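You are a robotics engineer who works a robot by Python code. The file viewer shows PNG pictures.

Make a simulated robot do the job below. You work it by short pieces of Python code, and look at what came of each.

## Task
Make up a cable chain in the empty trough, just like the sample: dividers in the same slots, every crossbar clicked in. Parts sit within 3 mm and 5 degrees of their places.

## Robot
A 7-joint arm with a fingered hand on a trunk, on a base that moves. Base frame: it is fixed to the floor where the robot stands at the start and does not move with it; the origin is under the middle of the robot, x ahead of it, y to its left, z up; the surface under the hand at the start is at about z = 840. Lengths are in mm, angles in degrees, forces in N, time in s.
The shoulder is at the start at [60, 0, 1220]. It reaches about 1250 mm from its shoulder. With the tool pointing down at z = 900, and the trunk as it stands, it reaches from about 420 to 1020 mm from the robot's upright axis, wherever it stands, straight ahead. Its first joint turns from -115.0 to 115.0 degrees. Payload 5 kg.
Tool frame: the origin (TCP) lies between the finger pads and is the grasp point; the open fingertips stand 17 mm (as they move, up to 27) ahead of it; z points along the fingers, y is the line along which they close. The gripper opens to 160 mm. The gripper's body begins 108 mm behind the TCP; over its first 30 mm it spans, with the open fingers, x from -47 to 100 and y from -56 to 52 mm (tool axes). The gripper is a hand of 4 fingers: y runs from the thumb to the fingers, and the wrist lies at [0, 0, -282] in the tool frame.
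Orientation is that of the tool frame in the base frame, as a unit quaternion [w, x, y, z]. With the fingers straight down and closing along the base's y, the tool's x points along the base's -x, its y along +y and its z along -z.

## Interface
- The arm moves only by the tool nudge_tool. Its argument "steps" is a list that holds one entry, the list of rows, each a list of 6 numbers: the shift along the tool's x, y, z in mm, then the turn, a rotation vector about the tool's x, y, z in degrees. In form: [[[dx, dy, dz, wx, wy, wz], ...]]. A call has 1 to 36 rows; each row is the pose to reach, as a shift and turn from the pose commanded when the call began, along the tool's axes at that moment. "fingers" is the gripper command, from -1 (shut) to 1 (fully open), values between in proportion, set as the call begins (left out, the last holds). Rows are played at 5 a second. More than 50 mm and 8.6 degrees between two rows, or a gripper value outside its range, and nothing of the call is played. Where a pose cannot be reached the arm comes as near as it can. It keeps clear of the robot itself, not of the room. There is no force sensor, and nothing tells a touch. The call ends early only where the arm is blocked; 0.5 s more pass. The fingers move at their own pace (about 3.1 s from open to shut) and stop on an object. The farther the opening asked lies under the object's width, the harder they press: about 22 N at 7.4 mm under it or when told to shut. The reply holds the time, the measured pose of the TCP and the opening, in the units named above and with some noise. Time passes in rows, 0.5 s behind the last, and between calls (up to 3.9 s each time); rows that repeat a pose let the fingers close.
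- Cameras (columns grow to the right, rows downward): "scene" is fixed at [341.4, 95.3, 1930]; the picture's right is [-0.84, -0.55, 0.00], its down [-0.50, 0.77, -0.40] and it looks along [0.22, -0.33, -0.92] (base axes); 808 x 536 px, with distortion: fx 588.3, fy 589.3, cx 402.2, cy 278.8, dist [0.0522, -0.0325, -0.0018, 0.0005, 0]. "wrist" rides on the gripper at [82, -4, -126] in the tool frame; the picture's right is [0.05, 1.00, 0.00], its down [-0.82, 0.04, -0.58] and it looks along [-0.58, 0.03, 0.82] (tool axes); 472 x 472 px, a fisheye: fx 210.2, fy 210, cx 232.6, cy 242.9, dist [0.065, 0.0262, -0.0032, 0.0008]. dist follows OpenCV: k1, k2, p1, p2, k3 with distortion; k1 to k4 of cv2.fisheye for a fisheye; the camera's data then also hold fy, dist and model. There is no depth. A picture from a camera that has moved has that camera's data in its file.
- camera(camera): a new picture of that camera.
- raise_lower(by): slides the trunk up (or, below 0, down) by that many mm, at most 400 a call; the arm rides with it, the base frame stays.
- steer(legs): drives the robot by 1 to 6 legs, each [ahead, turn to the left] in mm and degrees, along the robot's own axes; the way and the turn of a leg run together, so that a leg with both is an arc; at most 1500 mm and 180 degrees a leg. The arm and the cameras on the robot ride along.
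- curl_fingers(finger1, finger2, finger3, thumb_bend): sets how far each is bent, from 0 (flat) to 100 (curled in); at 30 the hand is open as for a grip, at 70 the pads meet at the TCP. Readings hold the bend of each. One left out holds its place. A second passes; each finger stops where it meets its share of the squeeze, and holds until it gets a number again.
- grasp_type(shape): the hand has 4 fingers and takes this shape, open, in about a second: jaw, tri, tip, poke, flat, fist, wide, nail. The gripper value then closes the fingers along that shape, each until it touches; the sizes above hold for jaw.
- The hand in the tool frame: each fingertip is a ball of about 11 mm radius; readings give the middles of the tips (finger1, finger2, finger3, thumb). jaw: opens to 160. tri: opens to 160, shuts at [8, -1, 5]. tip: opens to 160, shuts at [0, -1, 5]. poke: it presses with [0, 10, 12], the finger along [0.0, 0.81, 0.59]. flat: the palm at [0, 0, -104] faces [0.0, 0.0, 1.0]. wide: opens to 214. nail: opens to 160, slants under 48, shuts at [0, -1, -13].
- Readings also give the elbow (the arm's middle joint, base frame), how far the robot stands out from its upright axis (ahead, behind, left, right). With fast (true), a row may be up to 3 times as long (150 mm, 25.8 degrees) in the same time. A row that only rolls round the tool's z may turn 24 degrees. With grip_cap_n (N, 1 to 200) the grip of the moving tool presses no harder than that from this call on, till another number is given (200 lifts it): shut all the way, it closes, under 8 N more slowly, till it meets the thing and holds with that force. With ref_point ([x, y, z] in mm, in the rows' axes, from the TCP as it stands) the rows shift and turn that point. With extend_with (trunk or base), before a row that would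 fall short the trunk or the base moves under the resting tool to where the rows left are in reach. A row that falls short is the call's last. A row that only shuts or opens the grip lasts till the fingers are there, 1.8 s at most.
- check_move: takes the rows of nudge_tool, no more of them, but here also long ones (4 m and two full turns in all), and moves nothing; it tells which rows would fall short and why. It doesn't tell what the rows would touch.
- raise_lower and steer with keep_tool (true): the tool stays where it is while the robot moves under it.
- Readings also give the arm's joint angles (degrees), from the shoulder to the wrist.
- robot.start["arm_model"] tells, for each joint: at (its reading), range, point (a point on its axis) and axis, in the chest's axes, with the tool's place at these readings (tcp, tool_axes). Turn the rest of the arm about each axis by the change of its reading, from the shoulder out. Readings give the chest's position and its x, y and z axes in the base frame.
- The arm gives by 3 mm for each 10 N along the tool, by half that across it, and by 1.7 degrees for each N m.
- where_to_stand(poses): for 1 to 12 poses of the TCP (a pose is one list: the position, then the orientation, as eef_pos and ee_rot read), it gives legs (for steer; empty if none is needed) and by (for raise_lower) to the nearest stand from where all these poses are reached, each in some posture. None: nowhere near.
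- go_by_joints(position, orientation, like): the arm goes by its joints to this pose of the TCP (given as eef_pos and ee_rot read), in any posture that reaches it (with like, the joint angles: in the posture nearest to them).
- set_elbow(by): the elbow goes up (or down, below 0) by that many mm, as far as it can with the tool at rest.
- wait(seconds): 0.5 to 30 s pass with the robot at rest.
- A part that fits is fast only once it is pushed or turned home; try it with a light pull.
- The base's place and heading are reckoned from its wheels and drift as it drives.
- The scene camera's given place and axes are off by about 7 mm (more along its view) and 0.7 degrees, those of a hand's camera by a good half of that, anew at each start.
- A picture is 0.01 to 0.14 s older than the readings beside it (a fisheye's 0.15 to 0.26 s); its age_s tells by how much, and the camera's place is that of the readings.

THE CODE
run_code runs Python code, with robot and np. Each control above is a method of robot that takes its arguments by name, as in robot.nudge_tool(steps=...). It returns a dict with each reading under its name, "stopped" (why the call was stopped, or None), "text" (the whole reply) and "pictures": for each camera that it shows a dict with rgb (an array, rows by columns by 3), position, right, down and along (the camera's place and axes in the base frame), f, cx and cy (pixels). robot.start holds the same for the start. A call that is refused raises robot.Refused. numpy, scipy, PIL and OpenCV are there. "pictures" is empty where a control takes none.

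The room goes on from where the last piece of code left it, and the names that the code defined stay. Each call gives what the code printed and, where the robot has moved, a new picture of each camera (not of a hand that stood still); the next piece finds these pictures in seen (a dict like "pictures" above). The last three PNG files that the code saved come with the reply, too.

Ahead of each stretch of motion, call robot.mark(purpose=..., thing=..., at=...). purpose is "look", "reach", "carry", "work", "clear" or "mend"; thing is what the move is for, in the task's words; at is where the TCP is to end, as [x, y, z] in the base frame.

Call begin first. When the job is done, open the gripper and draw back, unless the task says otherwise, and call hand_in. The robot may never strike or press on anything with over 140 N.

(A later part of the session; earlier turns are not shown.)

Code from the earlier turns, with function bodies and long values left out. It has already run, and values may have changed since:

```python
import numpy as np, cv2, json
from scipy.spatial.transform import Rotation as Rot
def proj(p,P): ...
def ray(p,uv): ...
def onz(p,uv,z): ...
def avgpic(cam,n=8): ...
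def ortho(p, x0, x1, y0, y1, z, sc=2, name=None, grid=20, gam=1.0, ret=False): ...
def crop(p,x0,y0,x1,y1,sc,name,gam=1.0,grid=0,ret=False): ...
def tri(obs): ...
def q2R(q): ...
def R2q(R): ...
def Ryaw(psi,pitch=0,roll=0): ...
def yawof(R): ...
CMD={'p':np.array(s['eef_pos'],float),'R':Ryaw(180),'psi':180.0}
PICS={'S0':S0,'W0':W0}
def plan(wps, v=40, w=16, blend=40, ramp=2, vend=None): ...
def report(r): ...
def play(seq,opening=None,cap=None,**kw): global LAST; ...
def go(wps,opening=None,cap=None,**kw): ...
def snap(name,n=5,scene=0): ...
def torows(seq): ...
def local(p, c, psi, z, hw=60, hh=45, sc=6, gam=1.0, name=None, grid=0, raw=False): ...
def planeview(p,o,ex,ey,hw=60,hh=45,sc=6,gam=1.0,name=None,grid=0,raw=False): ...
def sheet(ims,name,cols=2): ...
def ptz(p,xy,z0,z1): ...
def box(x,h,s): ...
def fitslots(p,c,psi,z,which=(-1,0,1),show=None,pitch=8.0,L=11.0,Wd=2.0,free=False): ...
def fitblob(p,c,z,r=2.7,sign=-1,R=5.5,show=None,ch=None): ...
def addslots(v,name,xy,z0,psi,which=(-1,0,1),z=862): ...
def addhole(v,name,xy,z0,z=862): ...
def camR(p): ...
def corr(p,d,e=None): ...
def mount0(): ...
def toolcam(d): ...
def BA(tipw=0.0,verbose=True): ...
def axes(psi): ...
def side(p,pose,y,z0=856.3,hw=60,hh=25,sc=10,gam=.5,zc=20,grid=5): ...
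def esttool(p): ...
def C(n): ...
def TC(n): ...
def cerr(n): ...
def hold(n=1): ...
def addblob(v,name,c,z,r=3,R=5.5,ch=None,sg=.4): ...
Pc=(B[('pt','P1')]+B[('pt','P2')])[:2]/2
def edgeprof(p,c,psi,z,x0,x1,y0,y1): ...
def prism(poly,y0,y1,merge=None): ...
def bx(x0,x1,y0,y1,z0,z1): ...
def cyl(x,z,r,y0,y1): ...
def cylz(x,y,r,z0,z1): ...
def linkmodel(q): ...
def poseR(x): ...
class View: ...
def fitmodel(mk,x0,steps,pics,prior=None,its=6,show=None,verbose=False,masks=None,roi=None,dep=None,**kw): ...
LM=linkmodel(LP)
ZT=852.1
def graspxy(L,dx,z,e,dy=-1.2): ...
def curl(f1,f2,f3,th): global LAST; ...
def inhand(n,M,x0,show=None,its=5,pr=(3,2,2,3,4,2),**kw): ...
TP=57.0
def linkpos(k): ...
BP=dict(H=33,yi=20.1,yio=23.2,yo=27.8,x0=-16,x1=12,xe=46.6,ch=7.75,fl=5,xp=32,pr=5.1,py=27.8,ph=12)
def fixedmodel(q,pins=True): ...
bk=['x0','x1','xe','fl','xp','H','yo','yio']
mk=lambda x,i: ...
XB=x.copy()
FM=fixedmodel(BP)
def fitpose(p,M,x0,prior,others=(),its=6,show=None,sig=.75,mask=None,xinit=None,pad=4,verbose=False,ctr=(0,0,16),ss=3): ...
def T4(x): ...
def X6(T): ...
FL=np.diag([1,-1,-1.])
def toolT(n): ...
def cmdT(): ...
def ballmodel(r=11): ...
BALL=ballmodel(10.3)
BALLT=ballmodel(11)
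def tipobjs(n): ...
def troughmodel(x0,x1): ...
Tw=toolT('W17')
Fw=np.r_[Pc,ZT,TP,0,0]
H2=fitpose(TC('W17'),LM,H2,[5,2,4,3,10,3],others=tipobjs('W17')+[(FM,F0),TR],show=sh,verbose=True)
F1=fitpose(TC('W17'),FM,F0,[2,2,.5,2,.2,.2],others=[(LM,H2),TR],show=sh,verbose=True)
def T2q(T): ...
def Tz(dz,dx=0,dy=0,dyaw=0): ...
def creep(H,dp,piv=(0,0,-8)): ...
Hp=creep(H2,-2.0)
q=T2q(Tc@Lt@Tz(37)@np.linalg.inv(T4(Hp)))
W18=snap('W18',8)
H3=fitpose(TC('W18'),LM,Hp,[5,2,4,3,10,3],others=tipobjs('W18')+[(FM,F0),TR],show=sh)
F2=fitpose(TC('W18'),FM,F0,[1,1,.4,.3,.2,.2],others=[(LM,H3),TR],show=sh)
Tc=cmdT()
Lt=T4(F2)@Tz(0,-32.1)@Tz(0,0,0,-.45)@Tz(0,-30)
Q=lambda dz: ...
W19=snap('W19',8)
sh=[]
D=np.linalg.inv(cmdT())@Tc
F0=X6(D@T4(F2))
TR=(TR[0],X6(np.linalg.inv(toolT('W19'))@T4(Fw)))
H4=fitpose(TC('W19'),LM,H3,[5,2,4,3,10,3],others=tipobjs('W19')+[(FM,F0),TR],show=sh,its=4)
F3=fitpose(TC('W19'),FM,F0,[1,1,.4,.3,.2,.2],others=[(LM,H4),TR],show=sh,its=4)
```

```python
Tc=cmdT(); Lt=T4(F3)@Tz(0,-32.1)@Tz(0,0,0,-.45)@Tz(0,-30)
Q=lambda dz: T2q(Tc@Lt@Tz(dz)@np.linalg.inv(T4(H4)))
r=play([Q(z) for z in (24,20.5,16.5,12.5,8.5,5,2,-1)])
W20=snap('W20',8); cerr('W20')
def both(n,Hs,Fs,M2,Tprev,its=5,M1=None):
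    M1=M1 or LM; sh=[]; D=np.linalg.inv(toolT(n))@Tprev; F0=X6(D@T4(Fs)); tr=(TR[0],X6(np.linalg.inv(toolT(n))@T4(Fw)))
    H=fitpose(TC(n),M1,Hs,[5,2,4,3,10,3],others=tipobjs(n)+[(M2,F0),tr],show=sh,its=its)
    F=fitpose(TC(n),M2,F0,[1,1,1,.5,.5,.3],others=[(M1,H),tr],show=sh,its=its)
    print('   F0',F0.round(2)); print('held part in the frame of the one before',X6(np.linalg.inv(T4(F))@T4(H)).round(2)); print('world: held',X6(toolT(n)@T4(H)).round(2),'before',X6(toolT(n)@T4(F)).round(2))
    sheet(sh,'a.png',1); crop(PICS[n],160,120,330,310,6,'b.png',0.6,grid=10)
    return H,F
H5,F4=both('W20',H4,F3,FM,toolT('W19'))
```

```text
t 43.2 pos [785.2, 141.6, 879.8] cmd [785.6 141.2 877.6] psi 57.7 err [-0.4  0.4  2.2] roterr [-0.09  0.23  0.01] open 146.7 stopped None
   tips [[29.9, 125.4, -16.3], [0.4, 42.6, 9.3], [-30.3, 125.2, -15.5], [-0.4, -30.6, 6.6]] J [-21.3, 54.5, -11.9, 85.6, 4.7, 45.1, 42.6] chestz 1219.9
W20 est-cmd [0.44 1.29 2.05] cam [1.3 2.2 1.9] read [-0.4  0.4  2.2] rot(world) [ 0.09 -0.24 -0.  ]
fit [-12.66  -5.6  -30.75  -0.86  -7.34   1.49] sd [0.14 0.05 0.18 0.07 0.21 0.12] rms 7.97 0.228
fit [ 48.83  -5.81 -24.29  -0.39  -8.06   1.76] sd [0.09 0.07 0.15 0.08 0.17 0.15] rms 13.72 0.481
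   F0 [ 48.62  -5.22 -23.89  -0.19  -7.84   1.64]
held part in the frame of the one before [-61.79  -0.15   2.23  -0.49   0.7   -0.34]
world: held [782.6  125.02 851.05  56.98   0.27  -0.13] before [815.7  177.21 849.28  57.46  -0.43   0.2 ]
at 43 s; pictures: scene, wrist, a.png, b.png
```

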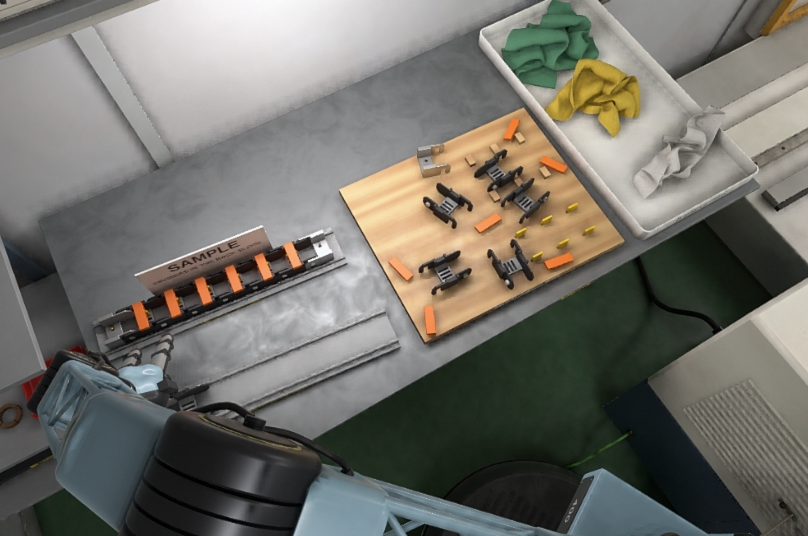

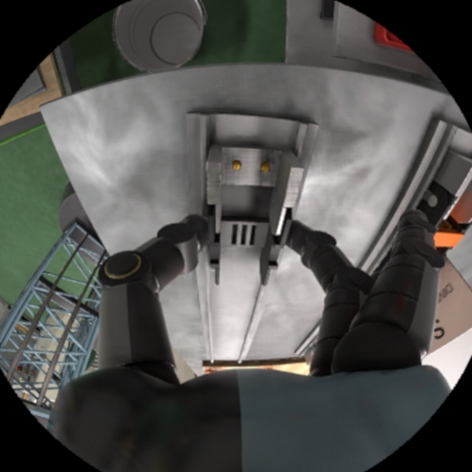

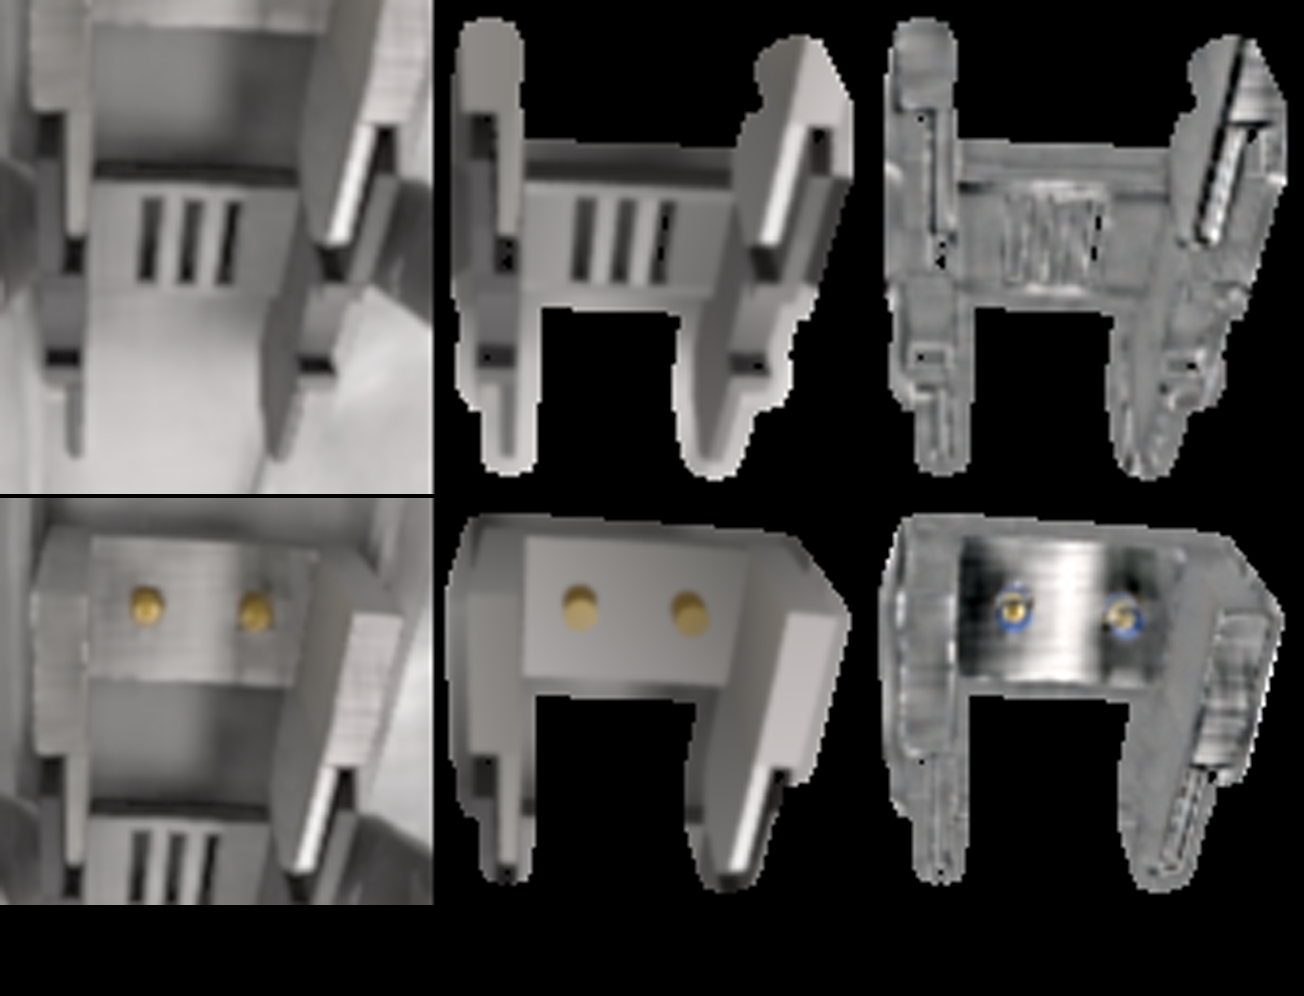

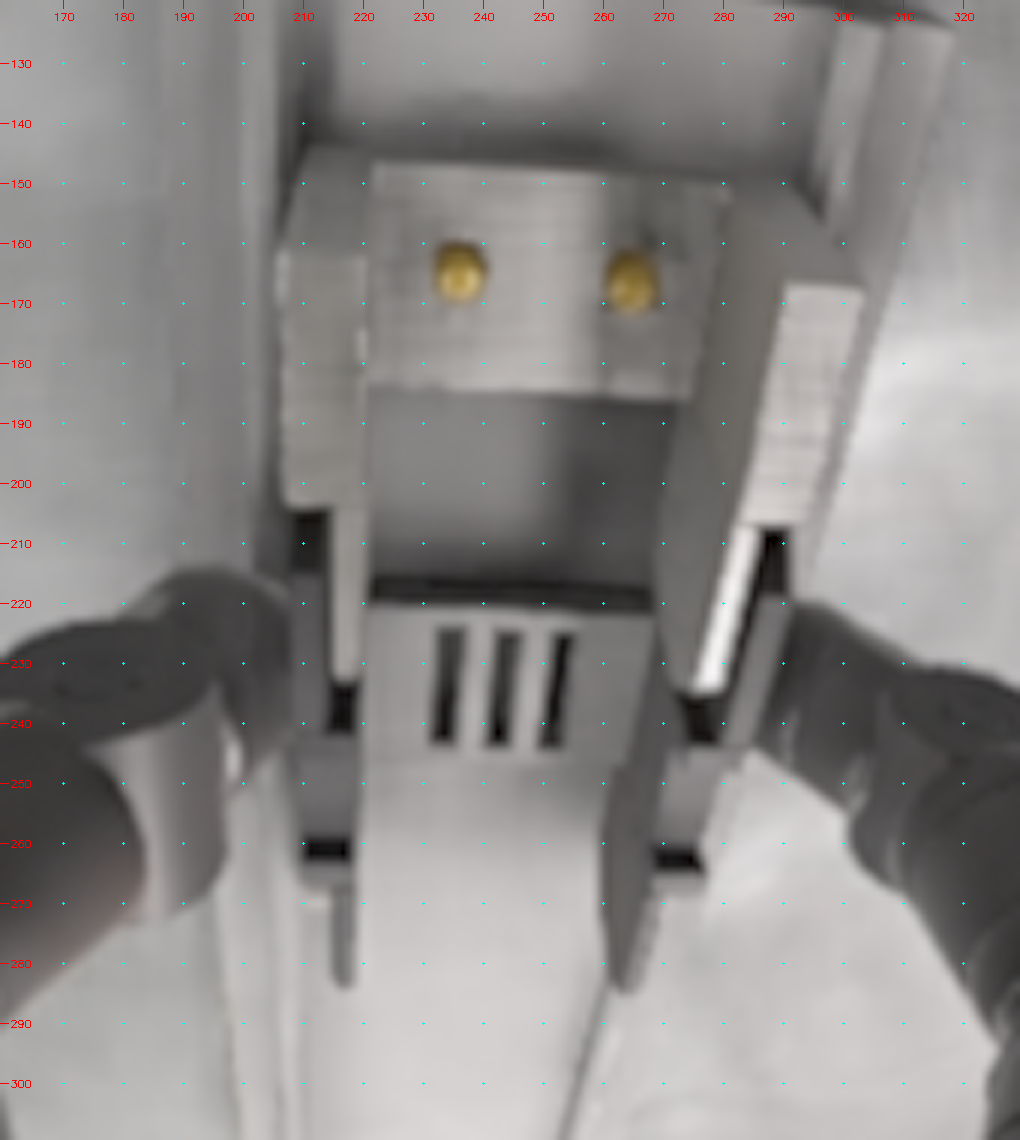

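```python
robot.mark(purpose='work',thing='link 1',at=[785,141.5,878])
q0=hold()[0].copy()
def dzq(dz): 
    q=q0.copy(); q[2]+=dz; return q
r=play([dzq(-2),dzq(-4),dzq(-5.5)])
W21=snap('W21',8); cerr('W21')
H6,F5=both('W21',H5,F4,FM,toolT('W20'))
```

```text
t 44.0 pos [787.3, 142.0, 877.2] cmd [785.6 141.2 872.1] psi 57.7 err [1.7 0.8 5.1] roterr [-0.29  0.12 -0.03] open 146.6 stopped None
   tips [[29.9, 125.4, -16.3], [0.4, 42.3, 9.4], [-30.3, 125.2, -15.5], [-0.4, -30.6, 6.6]] J [-21.3, 54.6, -11.9, 85.5, 4.7, 45.0, 42.7] chestz 1219.9
W21 est-cmd [1.96 1.66 5.41] cam [2.3 2.5 5.8] read [1.7 0.8 5.1] rot(world) [ 0.02 -0.32  0.04]
fit [-12.58  -5.38 -29.67  -0.7   -8.03   1.44] sd [0.13 0.04 0.17 0.07 0.21 0.11] rms 13.56 0.362
fit [ 48.45  -5.44 -21.83  -0.48  -8.21   2.25] sd [0.08 0.06 0.12 0.07 0.15 0.13] rms 14.98 0.53
   F0 [ 47.43  -4.75 -22.3   -0.43  -8.06   1.87]
held part in the frame of the one before [-61.52  -0.41   0.98  -0.23   0.17  -0.84]
world: held [784.08 125.68 849.98  57.2   -0.41  -0.26] before [816.85 177.75 849.63  57.42  -0.58   0.58]
at 44 s; pictures: scene, wrist, a.png, b.png
```

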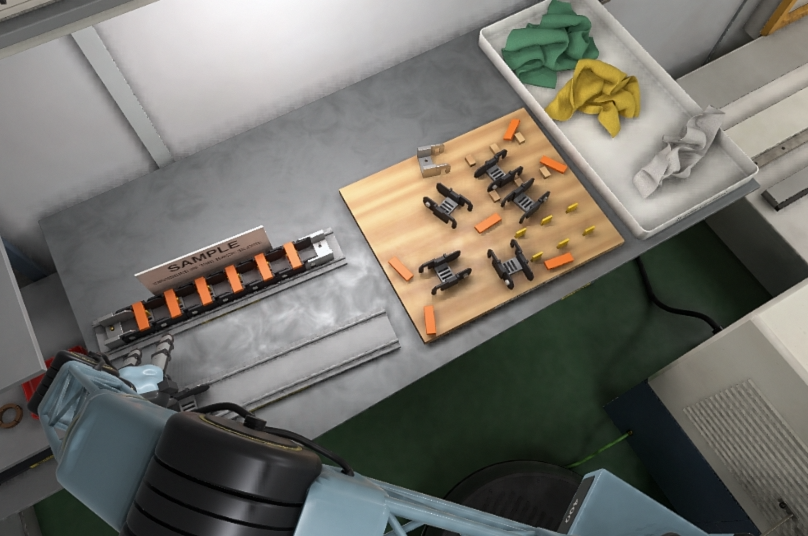

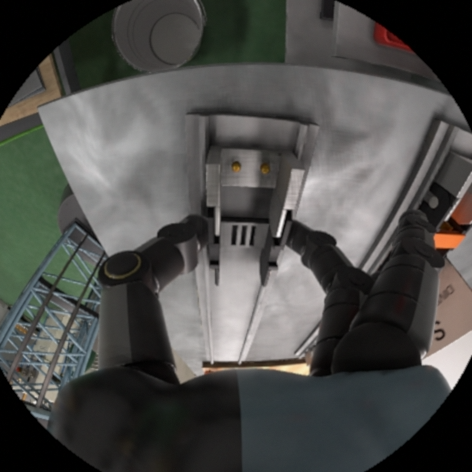

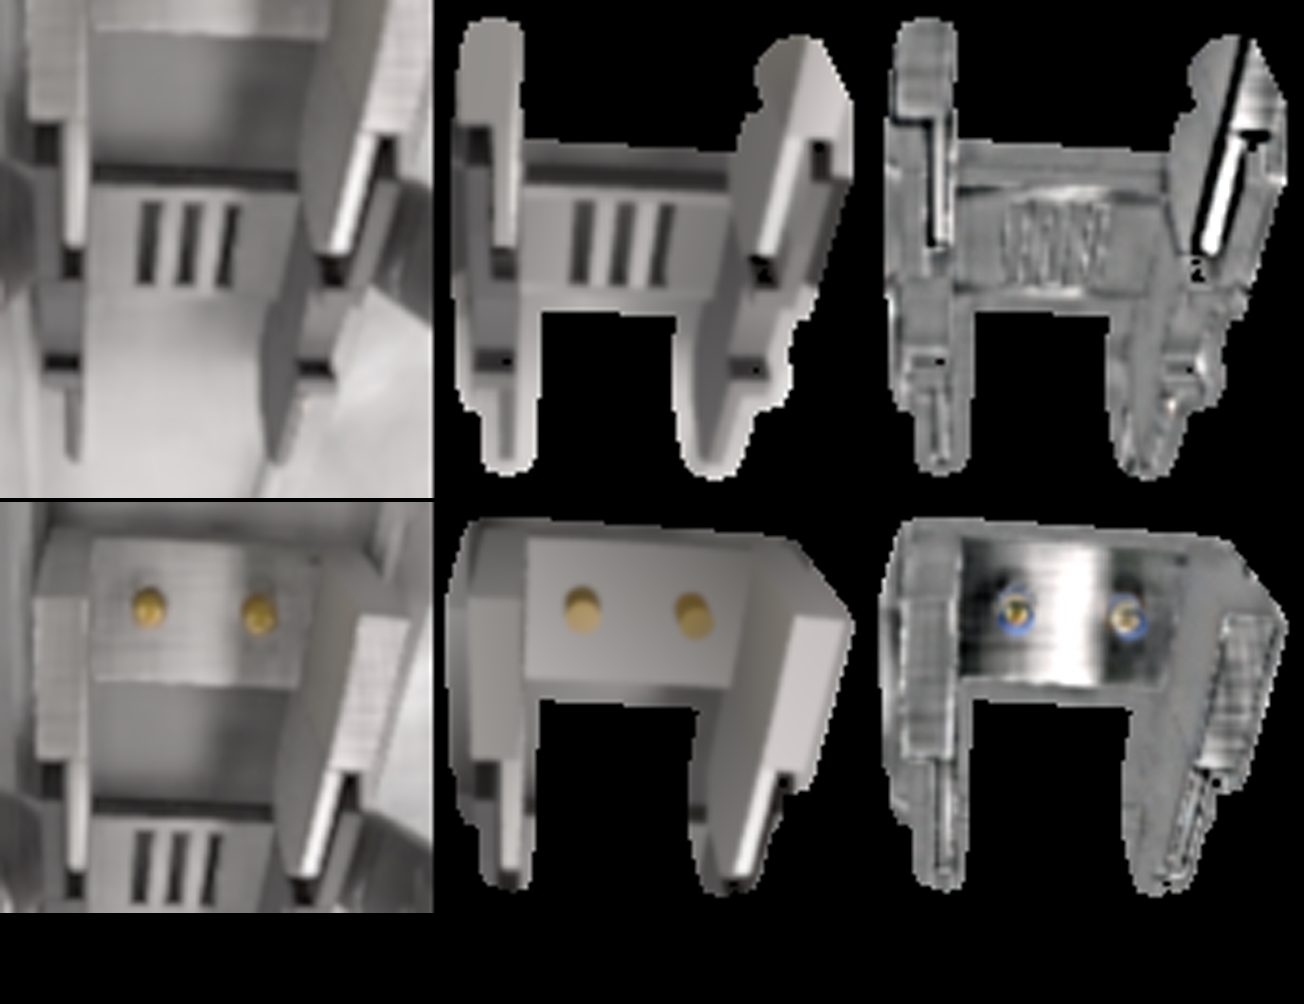

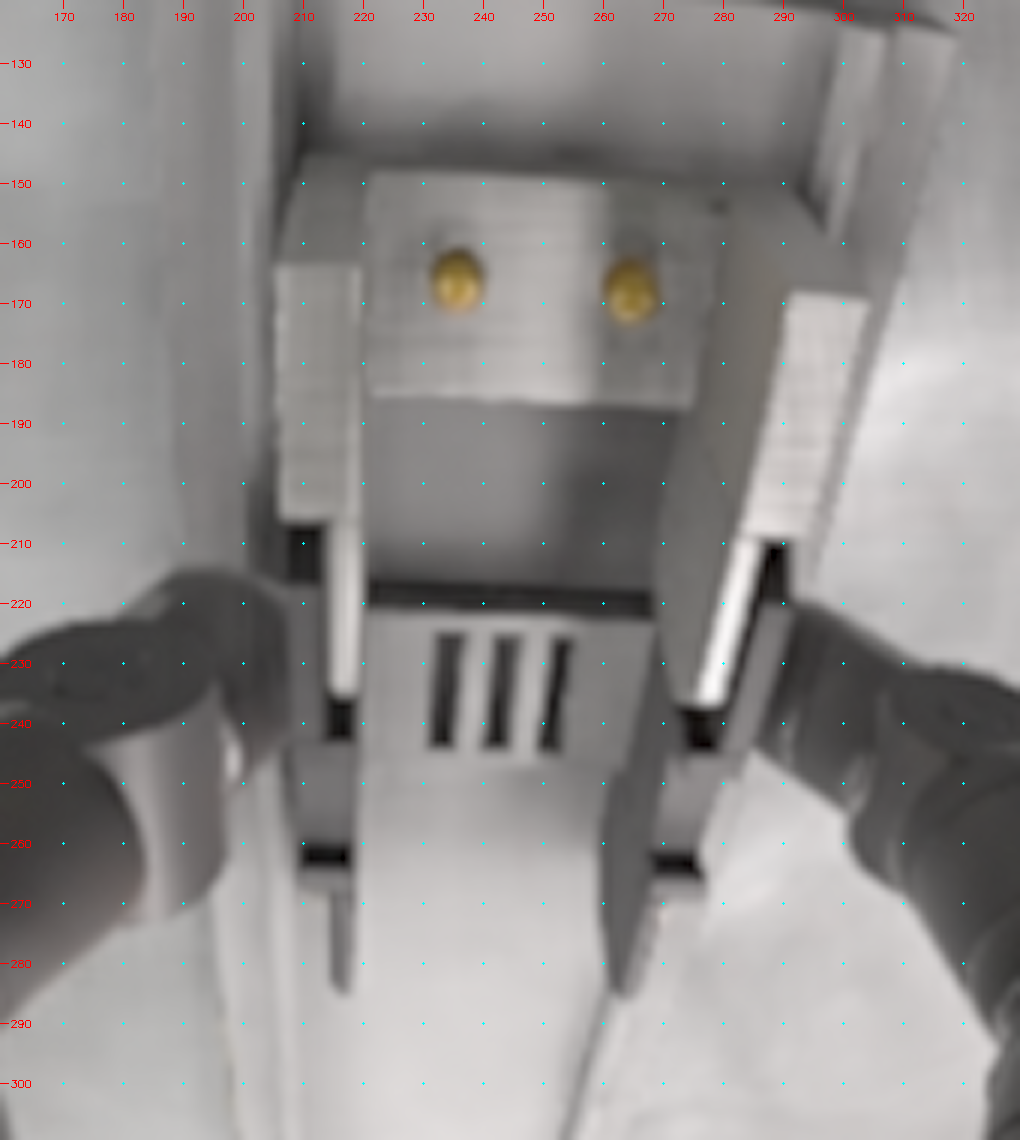

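```python
r=play([dzq(-1),dzq(3),dzq(5.5)])
W22=snap('W22',8); cerr('W22')
H7,F6=both('W22',H5,F5,FM,toolT('W21'))
sheet([crop(PICS[n],190,140,320,295,5,None,0.6,10,True) for n in ('W21','W22')],'c.png',2)
```

```text
t 45.0 pos [786.7, 142.0, 882.8] cmd [785.6 141.2 883.1] psi 57.7 err [ 1.1  0.8 -0.3] roterr [-0.19  0.18  0.02] open 146.9 stopped None
   tips [[29.9, 125.4, -16.3], [0.3, 42.7, 8.6], [-30.3, 125.2, -15.5], [-0.4, -30.6, 6.6]] J [-21.3, 54.2, -12.0, 85.7, 4.7, 45.4, 42.6] chestz 1219.5
W22 est-cmd [ 1.03  1.38 -0.75] cam [ 1.   2.  -1.2] read [ 1.1  0.8 -0.3] rot(world) [ 0.06 -0.2   0.01]
fit [-12.2   -5.55 -30.52  -0.78  -8.02   1.55] sd [0.14 0.05 0.18 0.07 0.2  0.12] rms 11.77 0.288
fit [ 48.6   -6.06 -24.54  -0.87  -8.24   1.89] sd [0.09 0.07 0.15 0.09 0.18 0.15] rms 14.48 0.507
   F0 [ 49.83  -5.99 -26.51  -0.45  -8.24   2.12]
held part in the frame of the one before [-61.04  -0.32   2.81   0.08   0.22  -0.32]
world: held [783.39 125.54 853.93  57.09  -0.37  -0.04] before [816.35 176.94 851.75  57.01  -0.59   0.29]
at 45 s; pictures: scene, wrist, a.png, b.png, c.png
```

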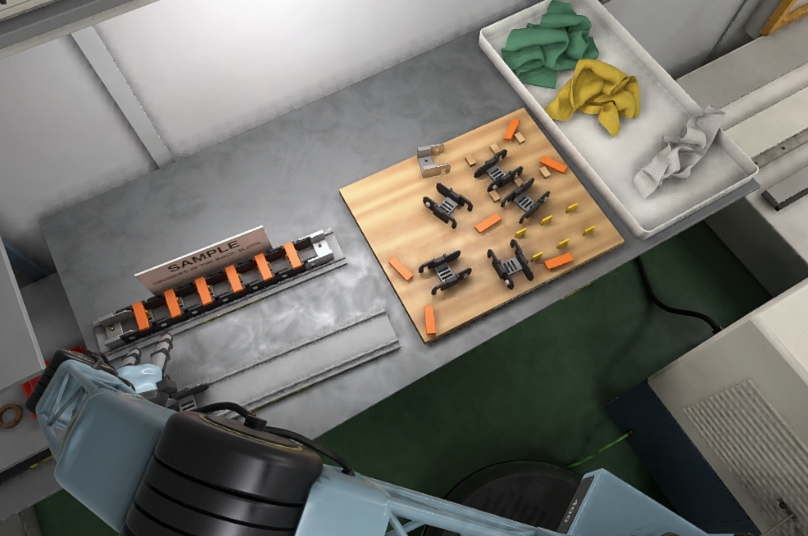

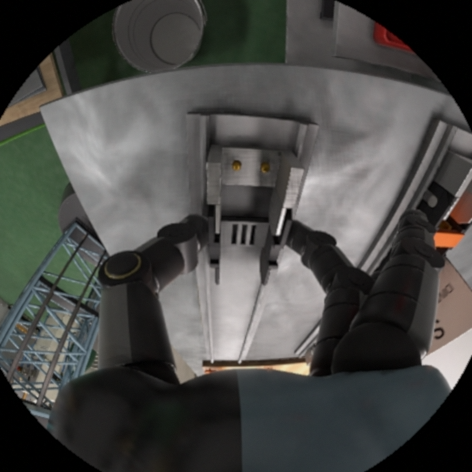

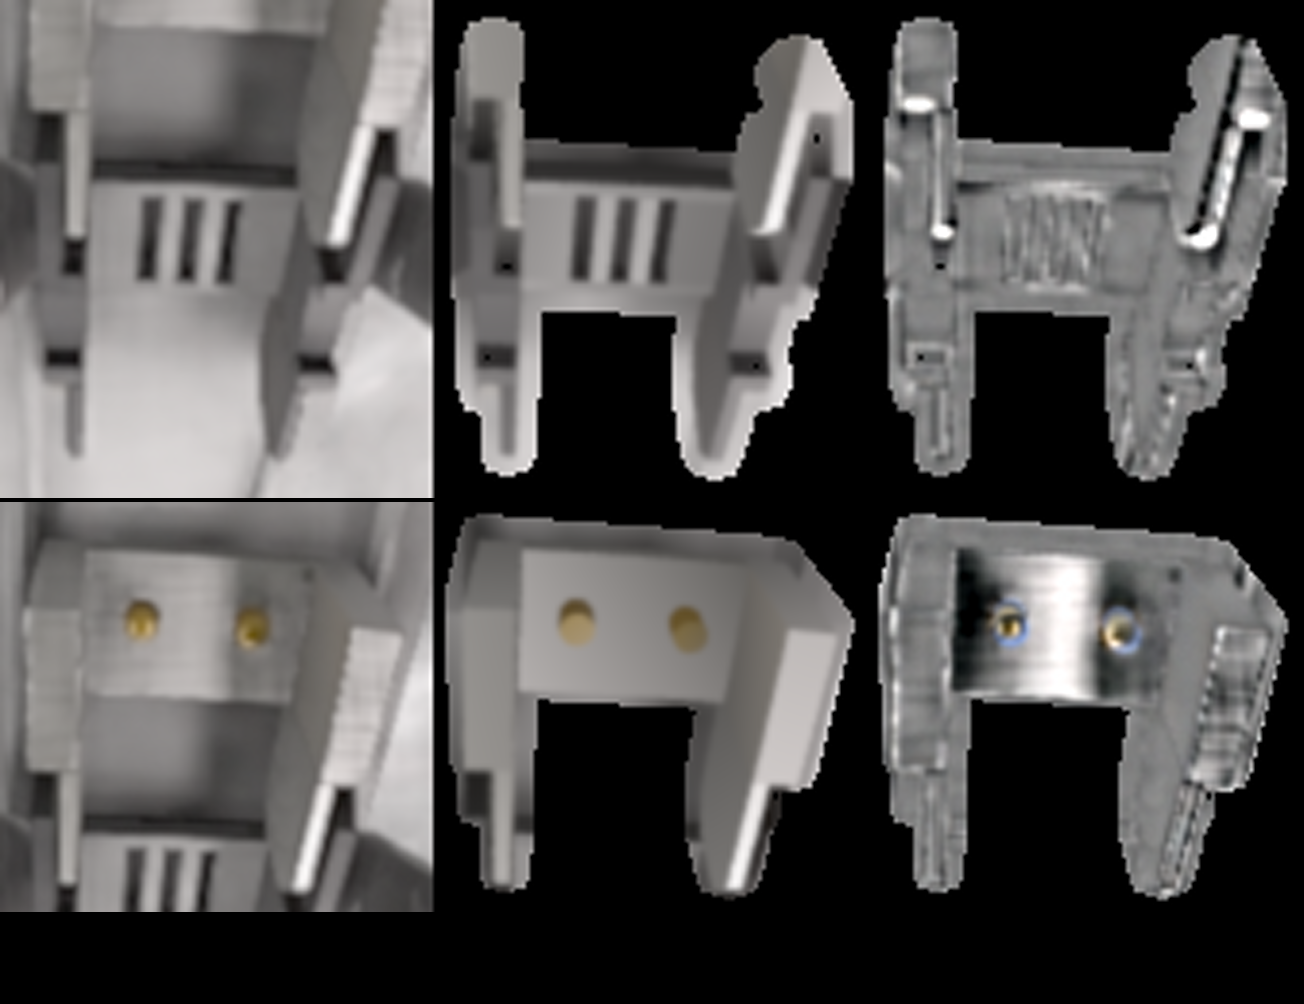

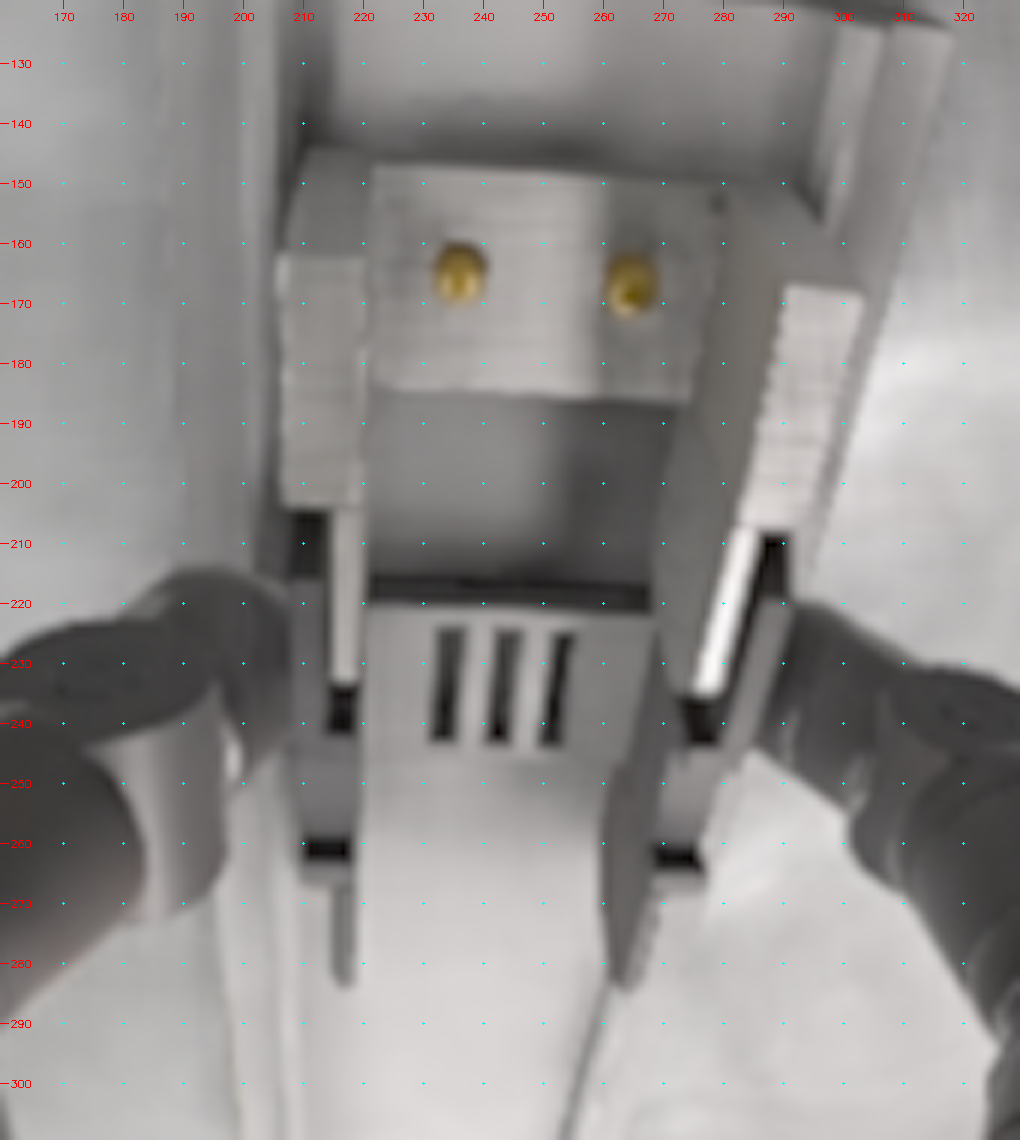

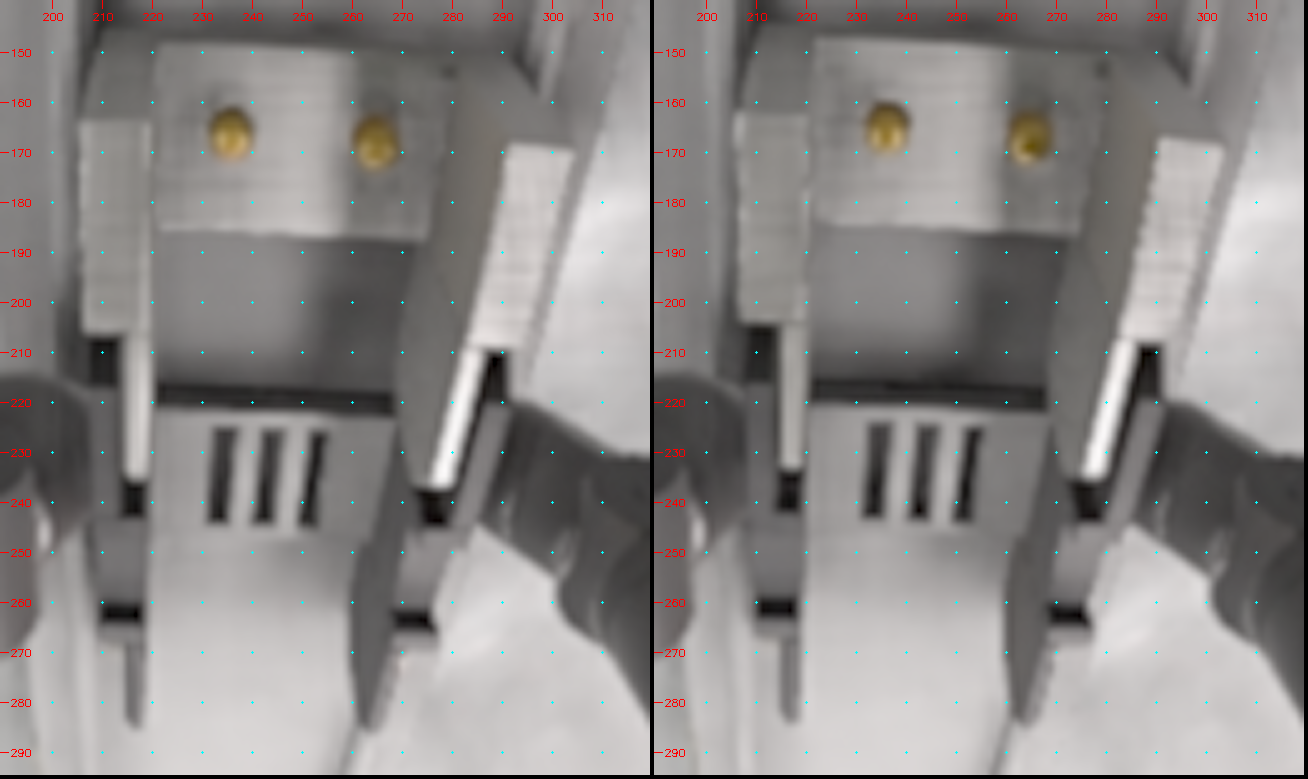

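```python
W22b=snap('W22b',8)
print(W22['position'],W22b['position'],seen['wrist']['position'],W22['age_s'],W22b['age_s'],seen['wrist']['age_s'])
def shift(a,b,x0,y0,x1,y1):
    A=a['rgb'].mean(2).astype(np.float32); Bm=b['rgb'].mean(2).astype(np.float32); m=np.zeros(A.shape,np.uint8); m[y0:y1,x0:x1]=1
    M=np.eye(2,3,dtype=np.float32); _,M=cv2.findTransformECC(A,Bm,M,cv2.MOTION_TRANSLATION,(3,100,1e-6),m,1); return M[:,2].round(2)
for nm,b in [('W22b',W22b),('seen',seen['wrist']),('W21',W21),('W20',W20)]:
    print(nm,'trough corner',shift(W22,b,300,112,330,140),'bracket',shift(W22,b,275,160,310,212),'link',shift(W22,b,225,214,262,248))
sheet([crop(PICS[n],190,110,330,295,5,None,0.6,10,True) for n in ('W22','W22b')],'c.png',2)
```

```text
[831.8 229.8 995.2] [831.8 229.8 995.2] [831.8 229.8 995.2] 0.226 0.226 0.226
W22b trough corner [-0.  0.] bracket [-0.  0.] link [0. 0.]
seen trough corner [0. 0.] bracket [-0.01  0.01] link [ 0.01 -0.  ]
W21 trough corner [0.23 0.57] bracket [0.45 1.34] link [-0.23  0.96]
W20 trough corner [-0.01 -0.39] bracket [ 0.05 -0.63] link [0.02 0.18]
at 45 s; pictures: c.png
```

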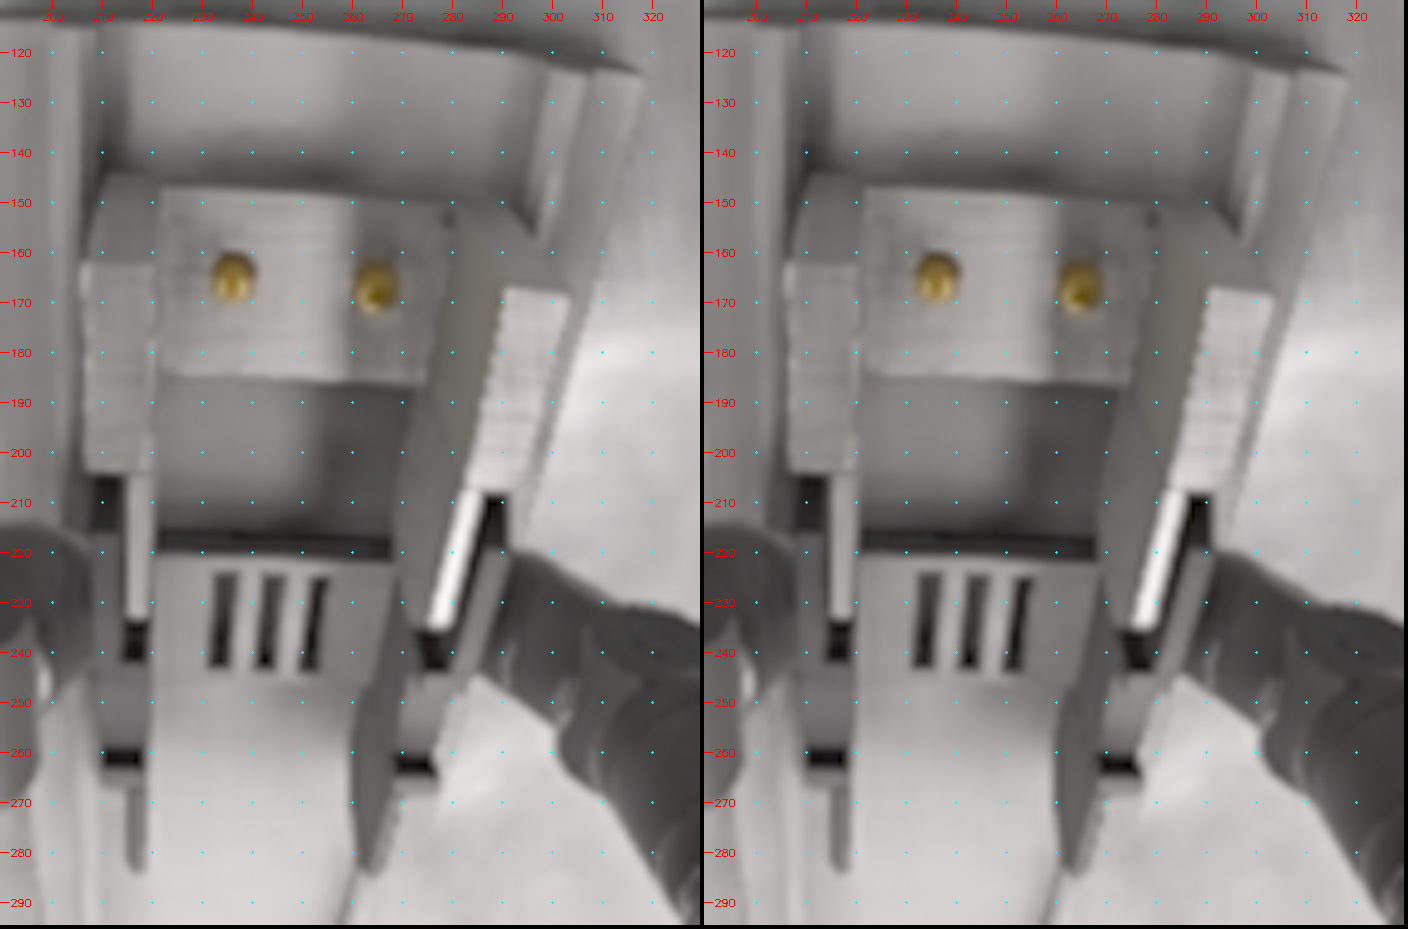

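```python
LAST=robot.wait(seconds=0.5); report(LAST)
W23=snap('W23',8); cerr('W23')
print('trough corner',shift(W22,W23,300,112,330,140),'bracket',shift(W22,W23,275,160,310,212),'link',shift(W22,W23,225,214,262,248))
H7,F6=both('W23',H5,F5,FM,toolT('W21'))
sheet([crop(PICS[n],190,110,330,295,5,None,0.6,10,True) for n in ('W22','W23')],'c.png',2)
```

```text
t 45.5 pos [786.7, 142.1, 882.7] cmd [785.6 141.2 883.1] psi 57.7 err [ 1.1  0.9 -0.4] roterr [-0.19  0.18  0.02] open 146.9 stopped None
   tips [[29.9, 125.4, -16.3], [0.3, 42.7, 8.6], [-30.3, 125.2, -15.5], [-0.4, -30.6, 6.6]] J [-21.3, 54.2, -12.0, 85.7, 4.7, 45.4, 42.6] chestz 1219.6
W23 est-cmd [ 1.03  1.47 -0.79] cam [ 1.   2.  -1.1] read [ 1.1  0.9 -0.4] rot(world) [ 0.06 -0.2   0.01]
trough corner [-0.88 -0.36] bracket [-0.66 -1.46] link [-0.01  0.08]
fit [-12.48  -5.56 -30.7   -0.69  -7.78   1.49] sd [0.14 0.05 0.17 0.07 0.19 0.11] rms 8.82 0.235
fit [ 48.78  -5.77 -26.01  -0.74  -8.16   1.93] sd [0.09 0.07 0.15 0.08 0.17 0.14] rms 14.02 0.49
   F0 [ 49.76  -6.05 -26.48  -0.45  -8.25   2.12]
held part in the frame of the one before [-61.3   -0.44   4.08   0.04   0.38  -0.43]
world: held [783.23 125.37 853.75  57.18  -0.12  -0.08] before [816.11 177.14 850.21  57.14  -0.5    0.35]
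at 45 s; pictures: scene, wrist, a.png, b.png, c.png
```

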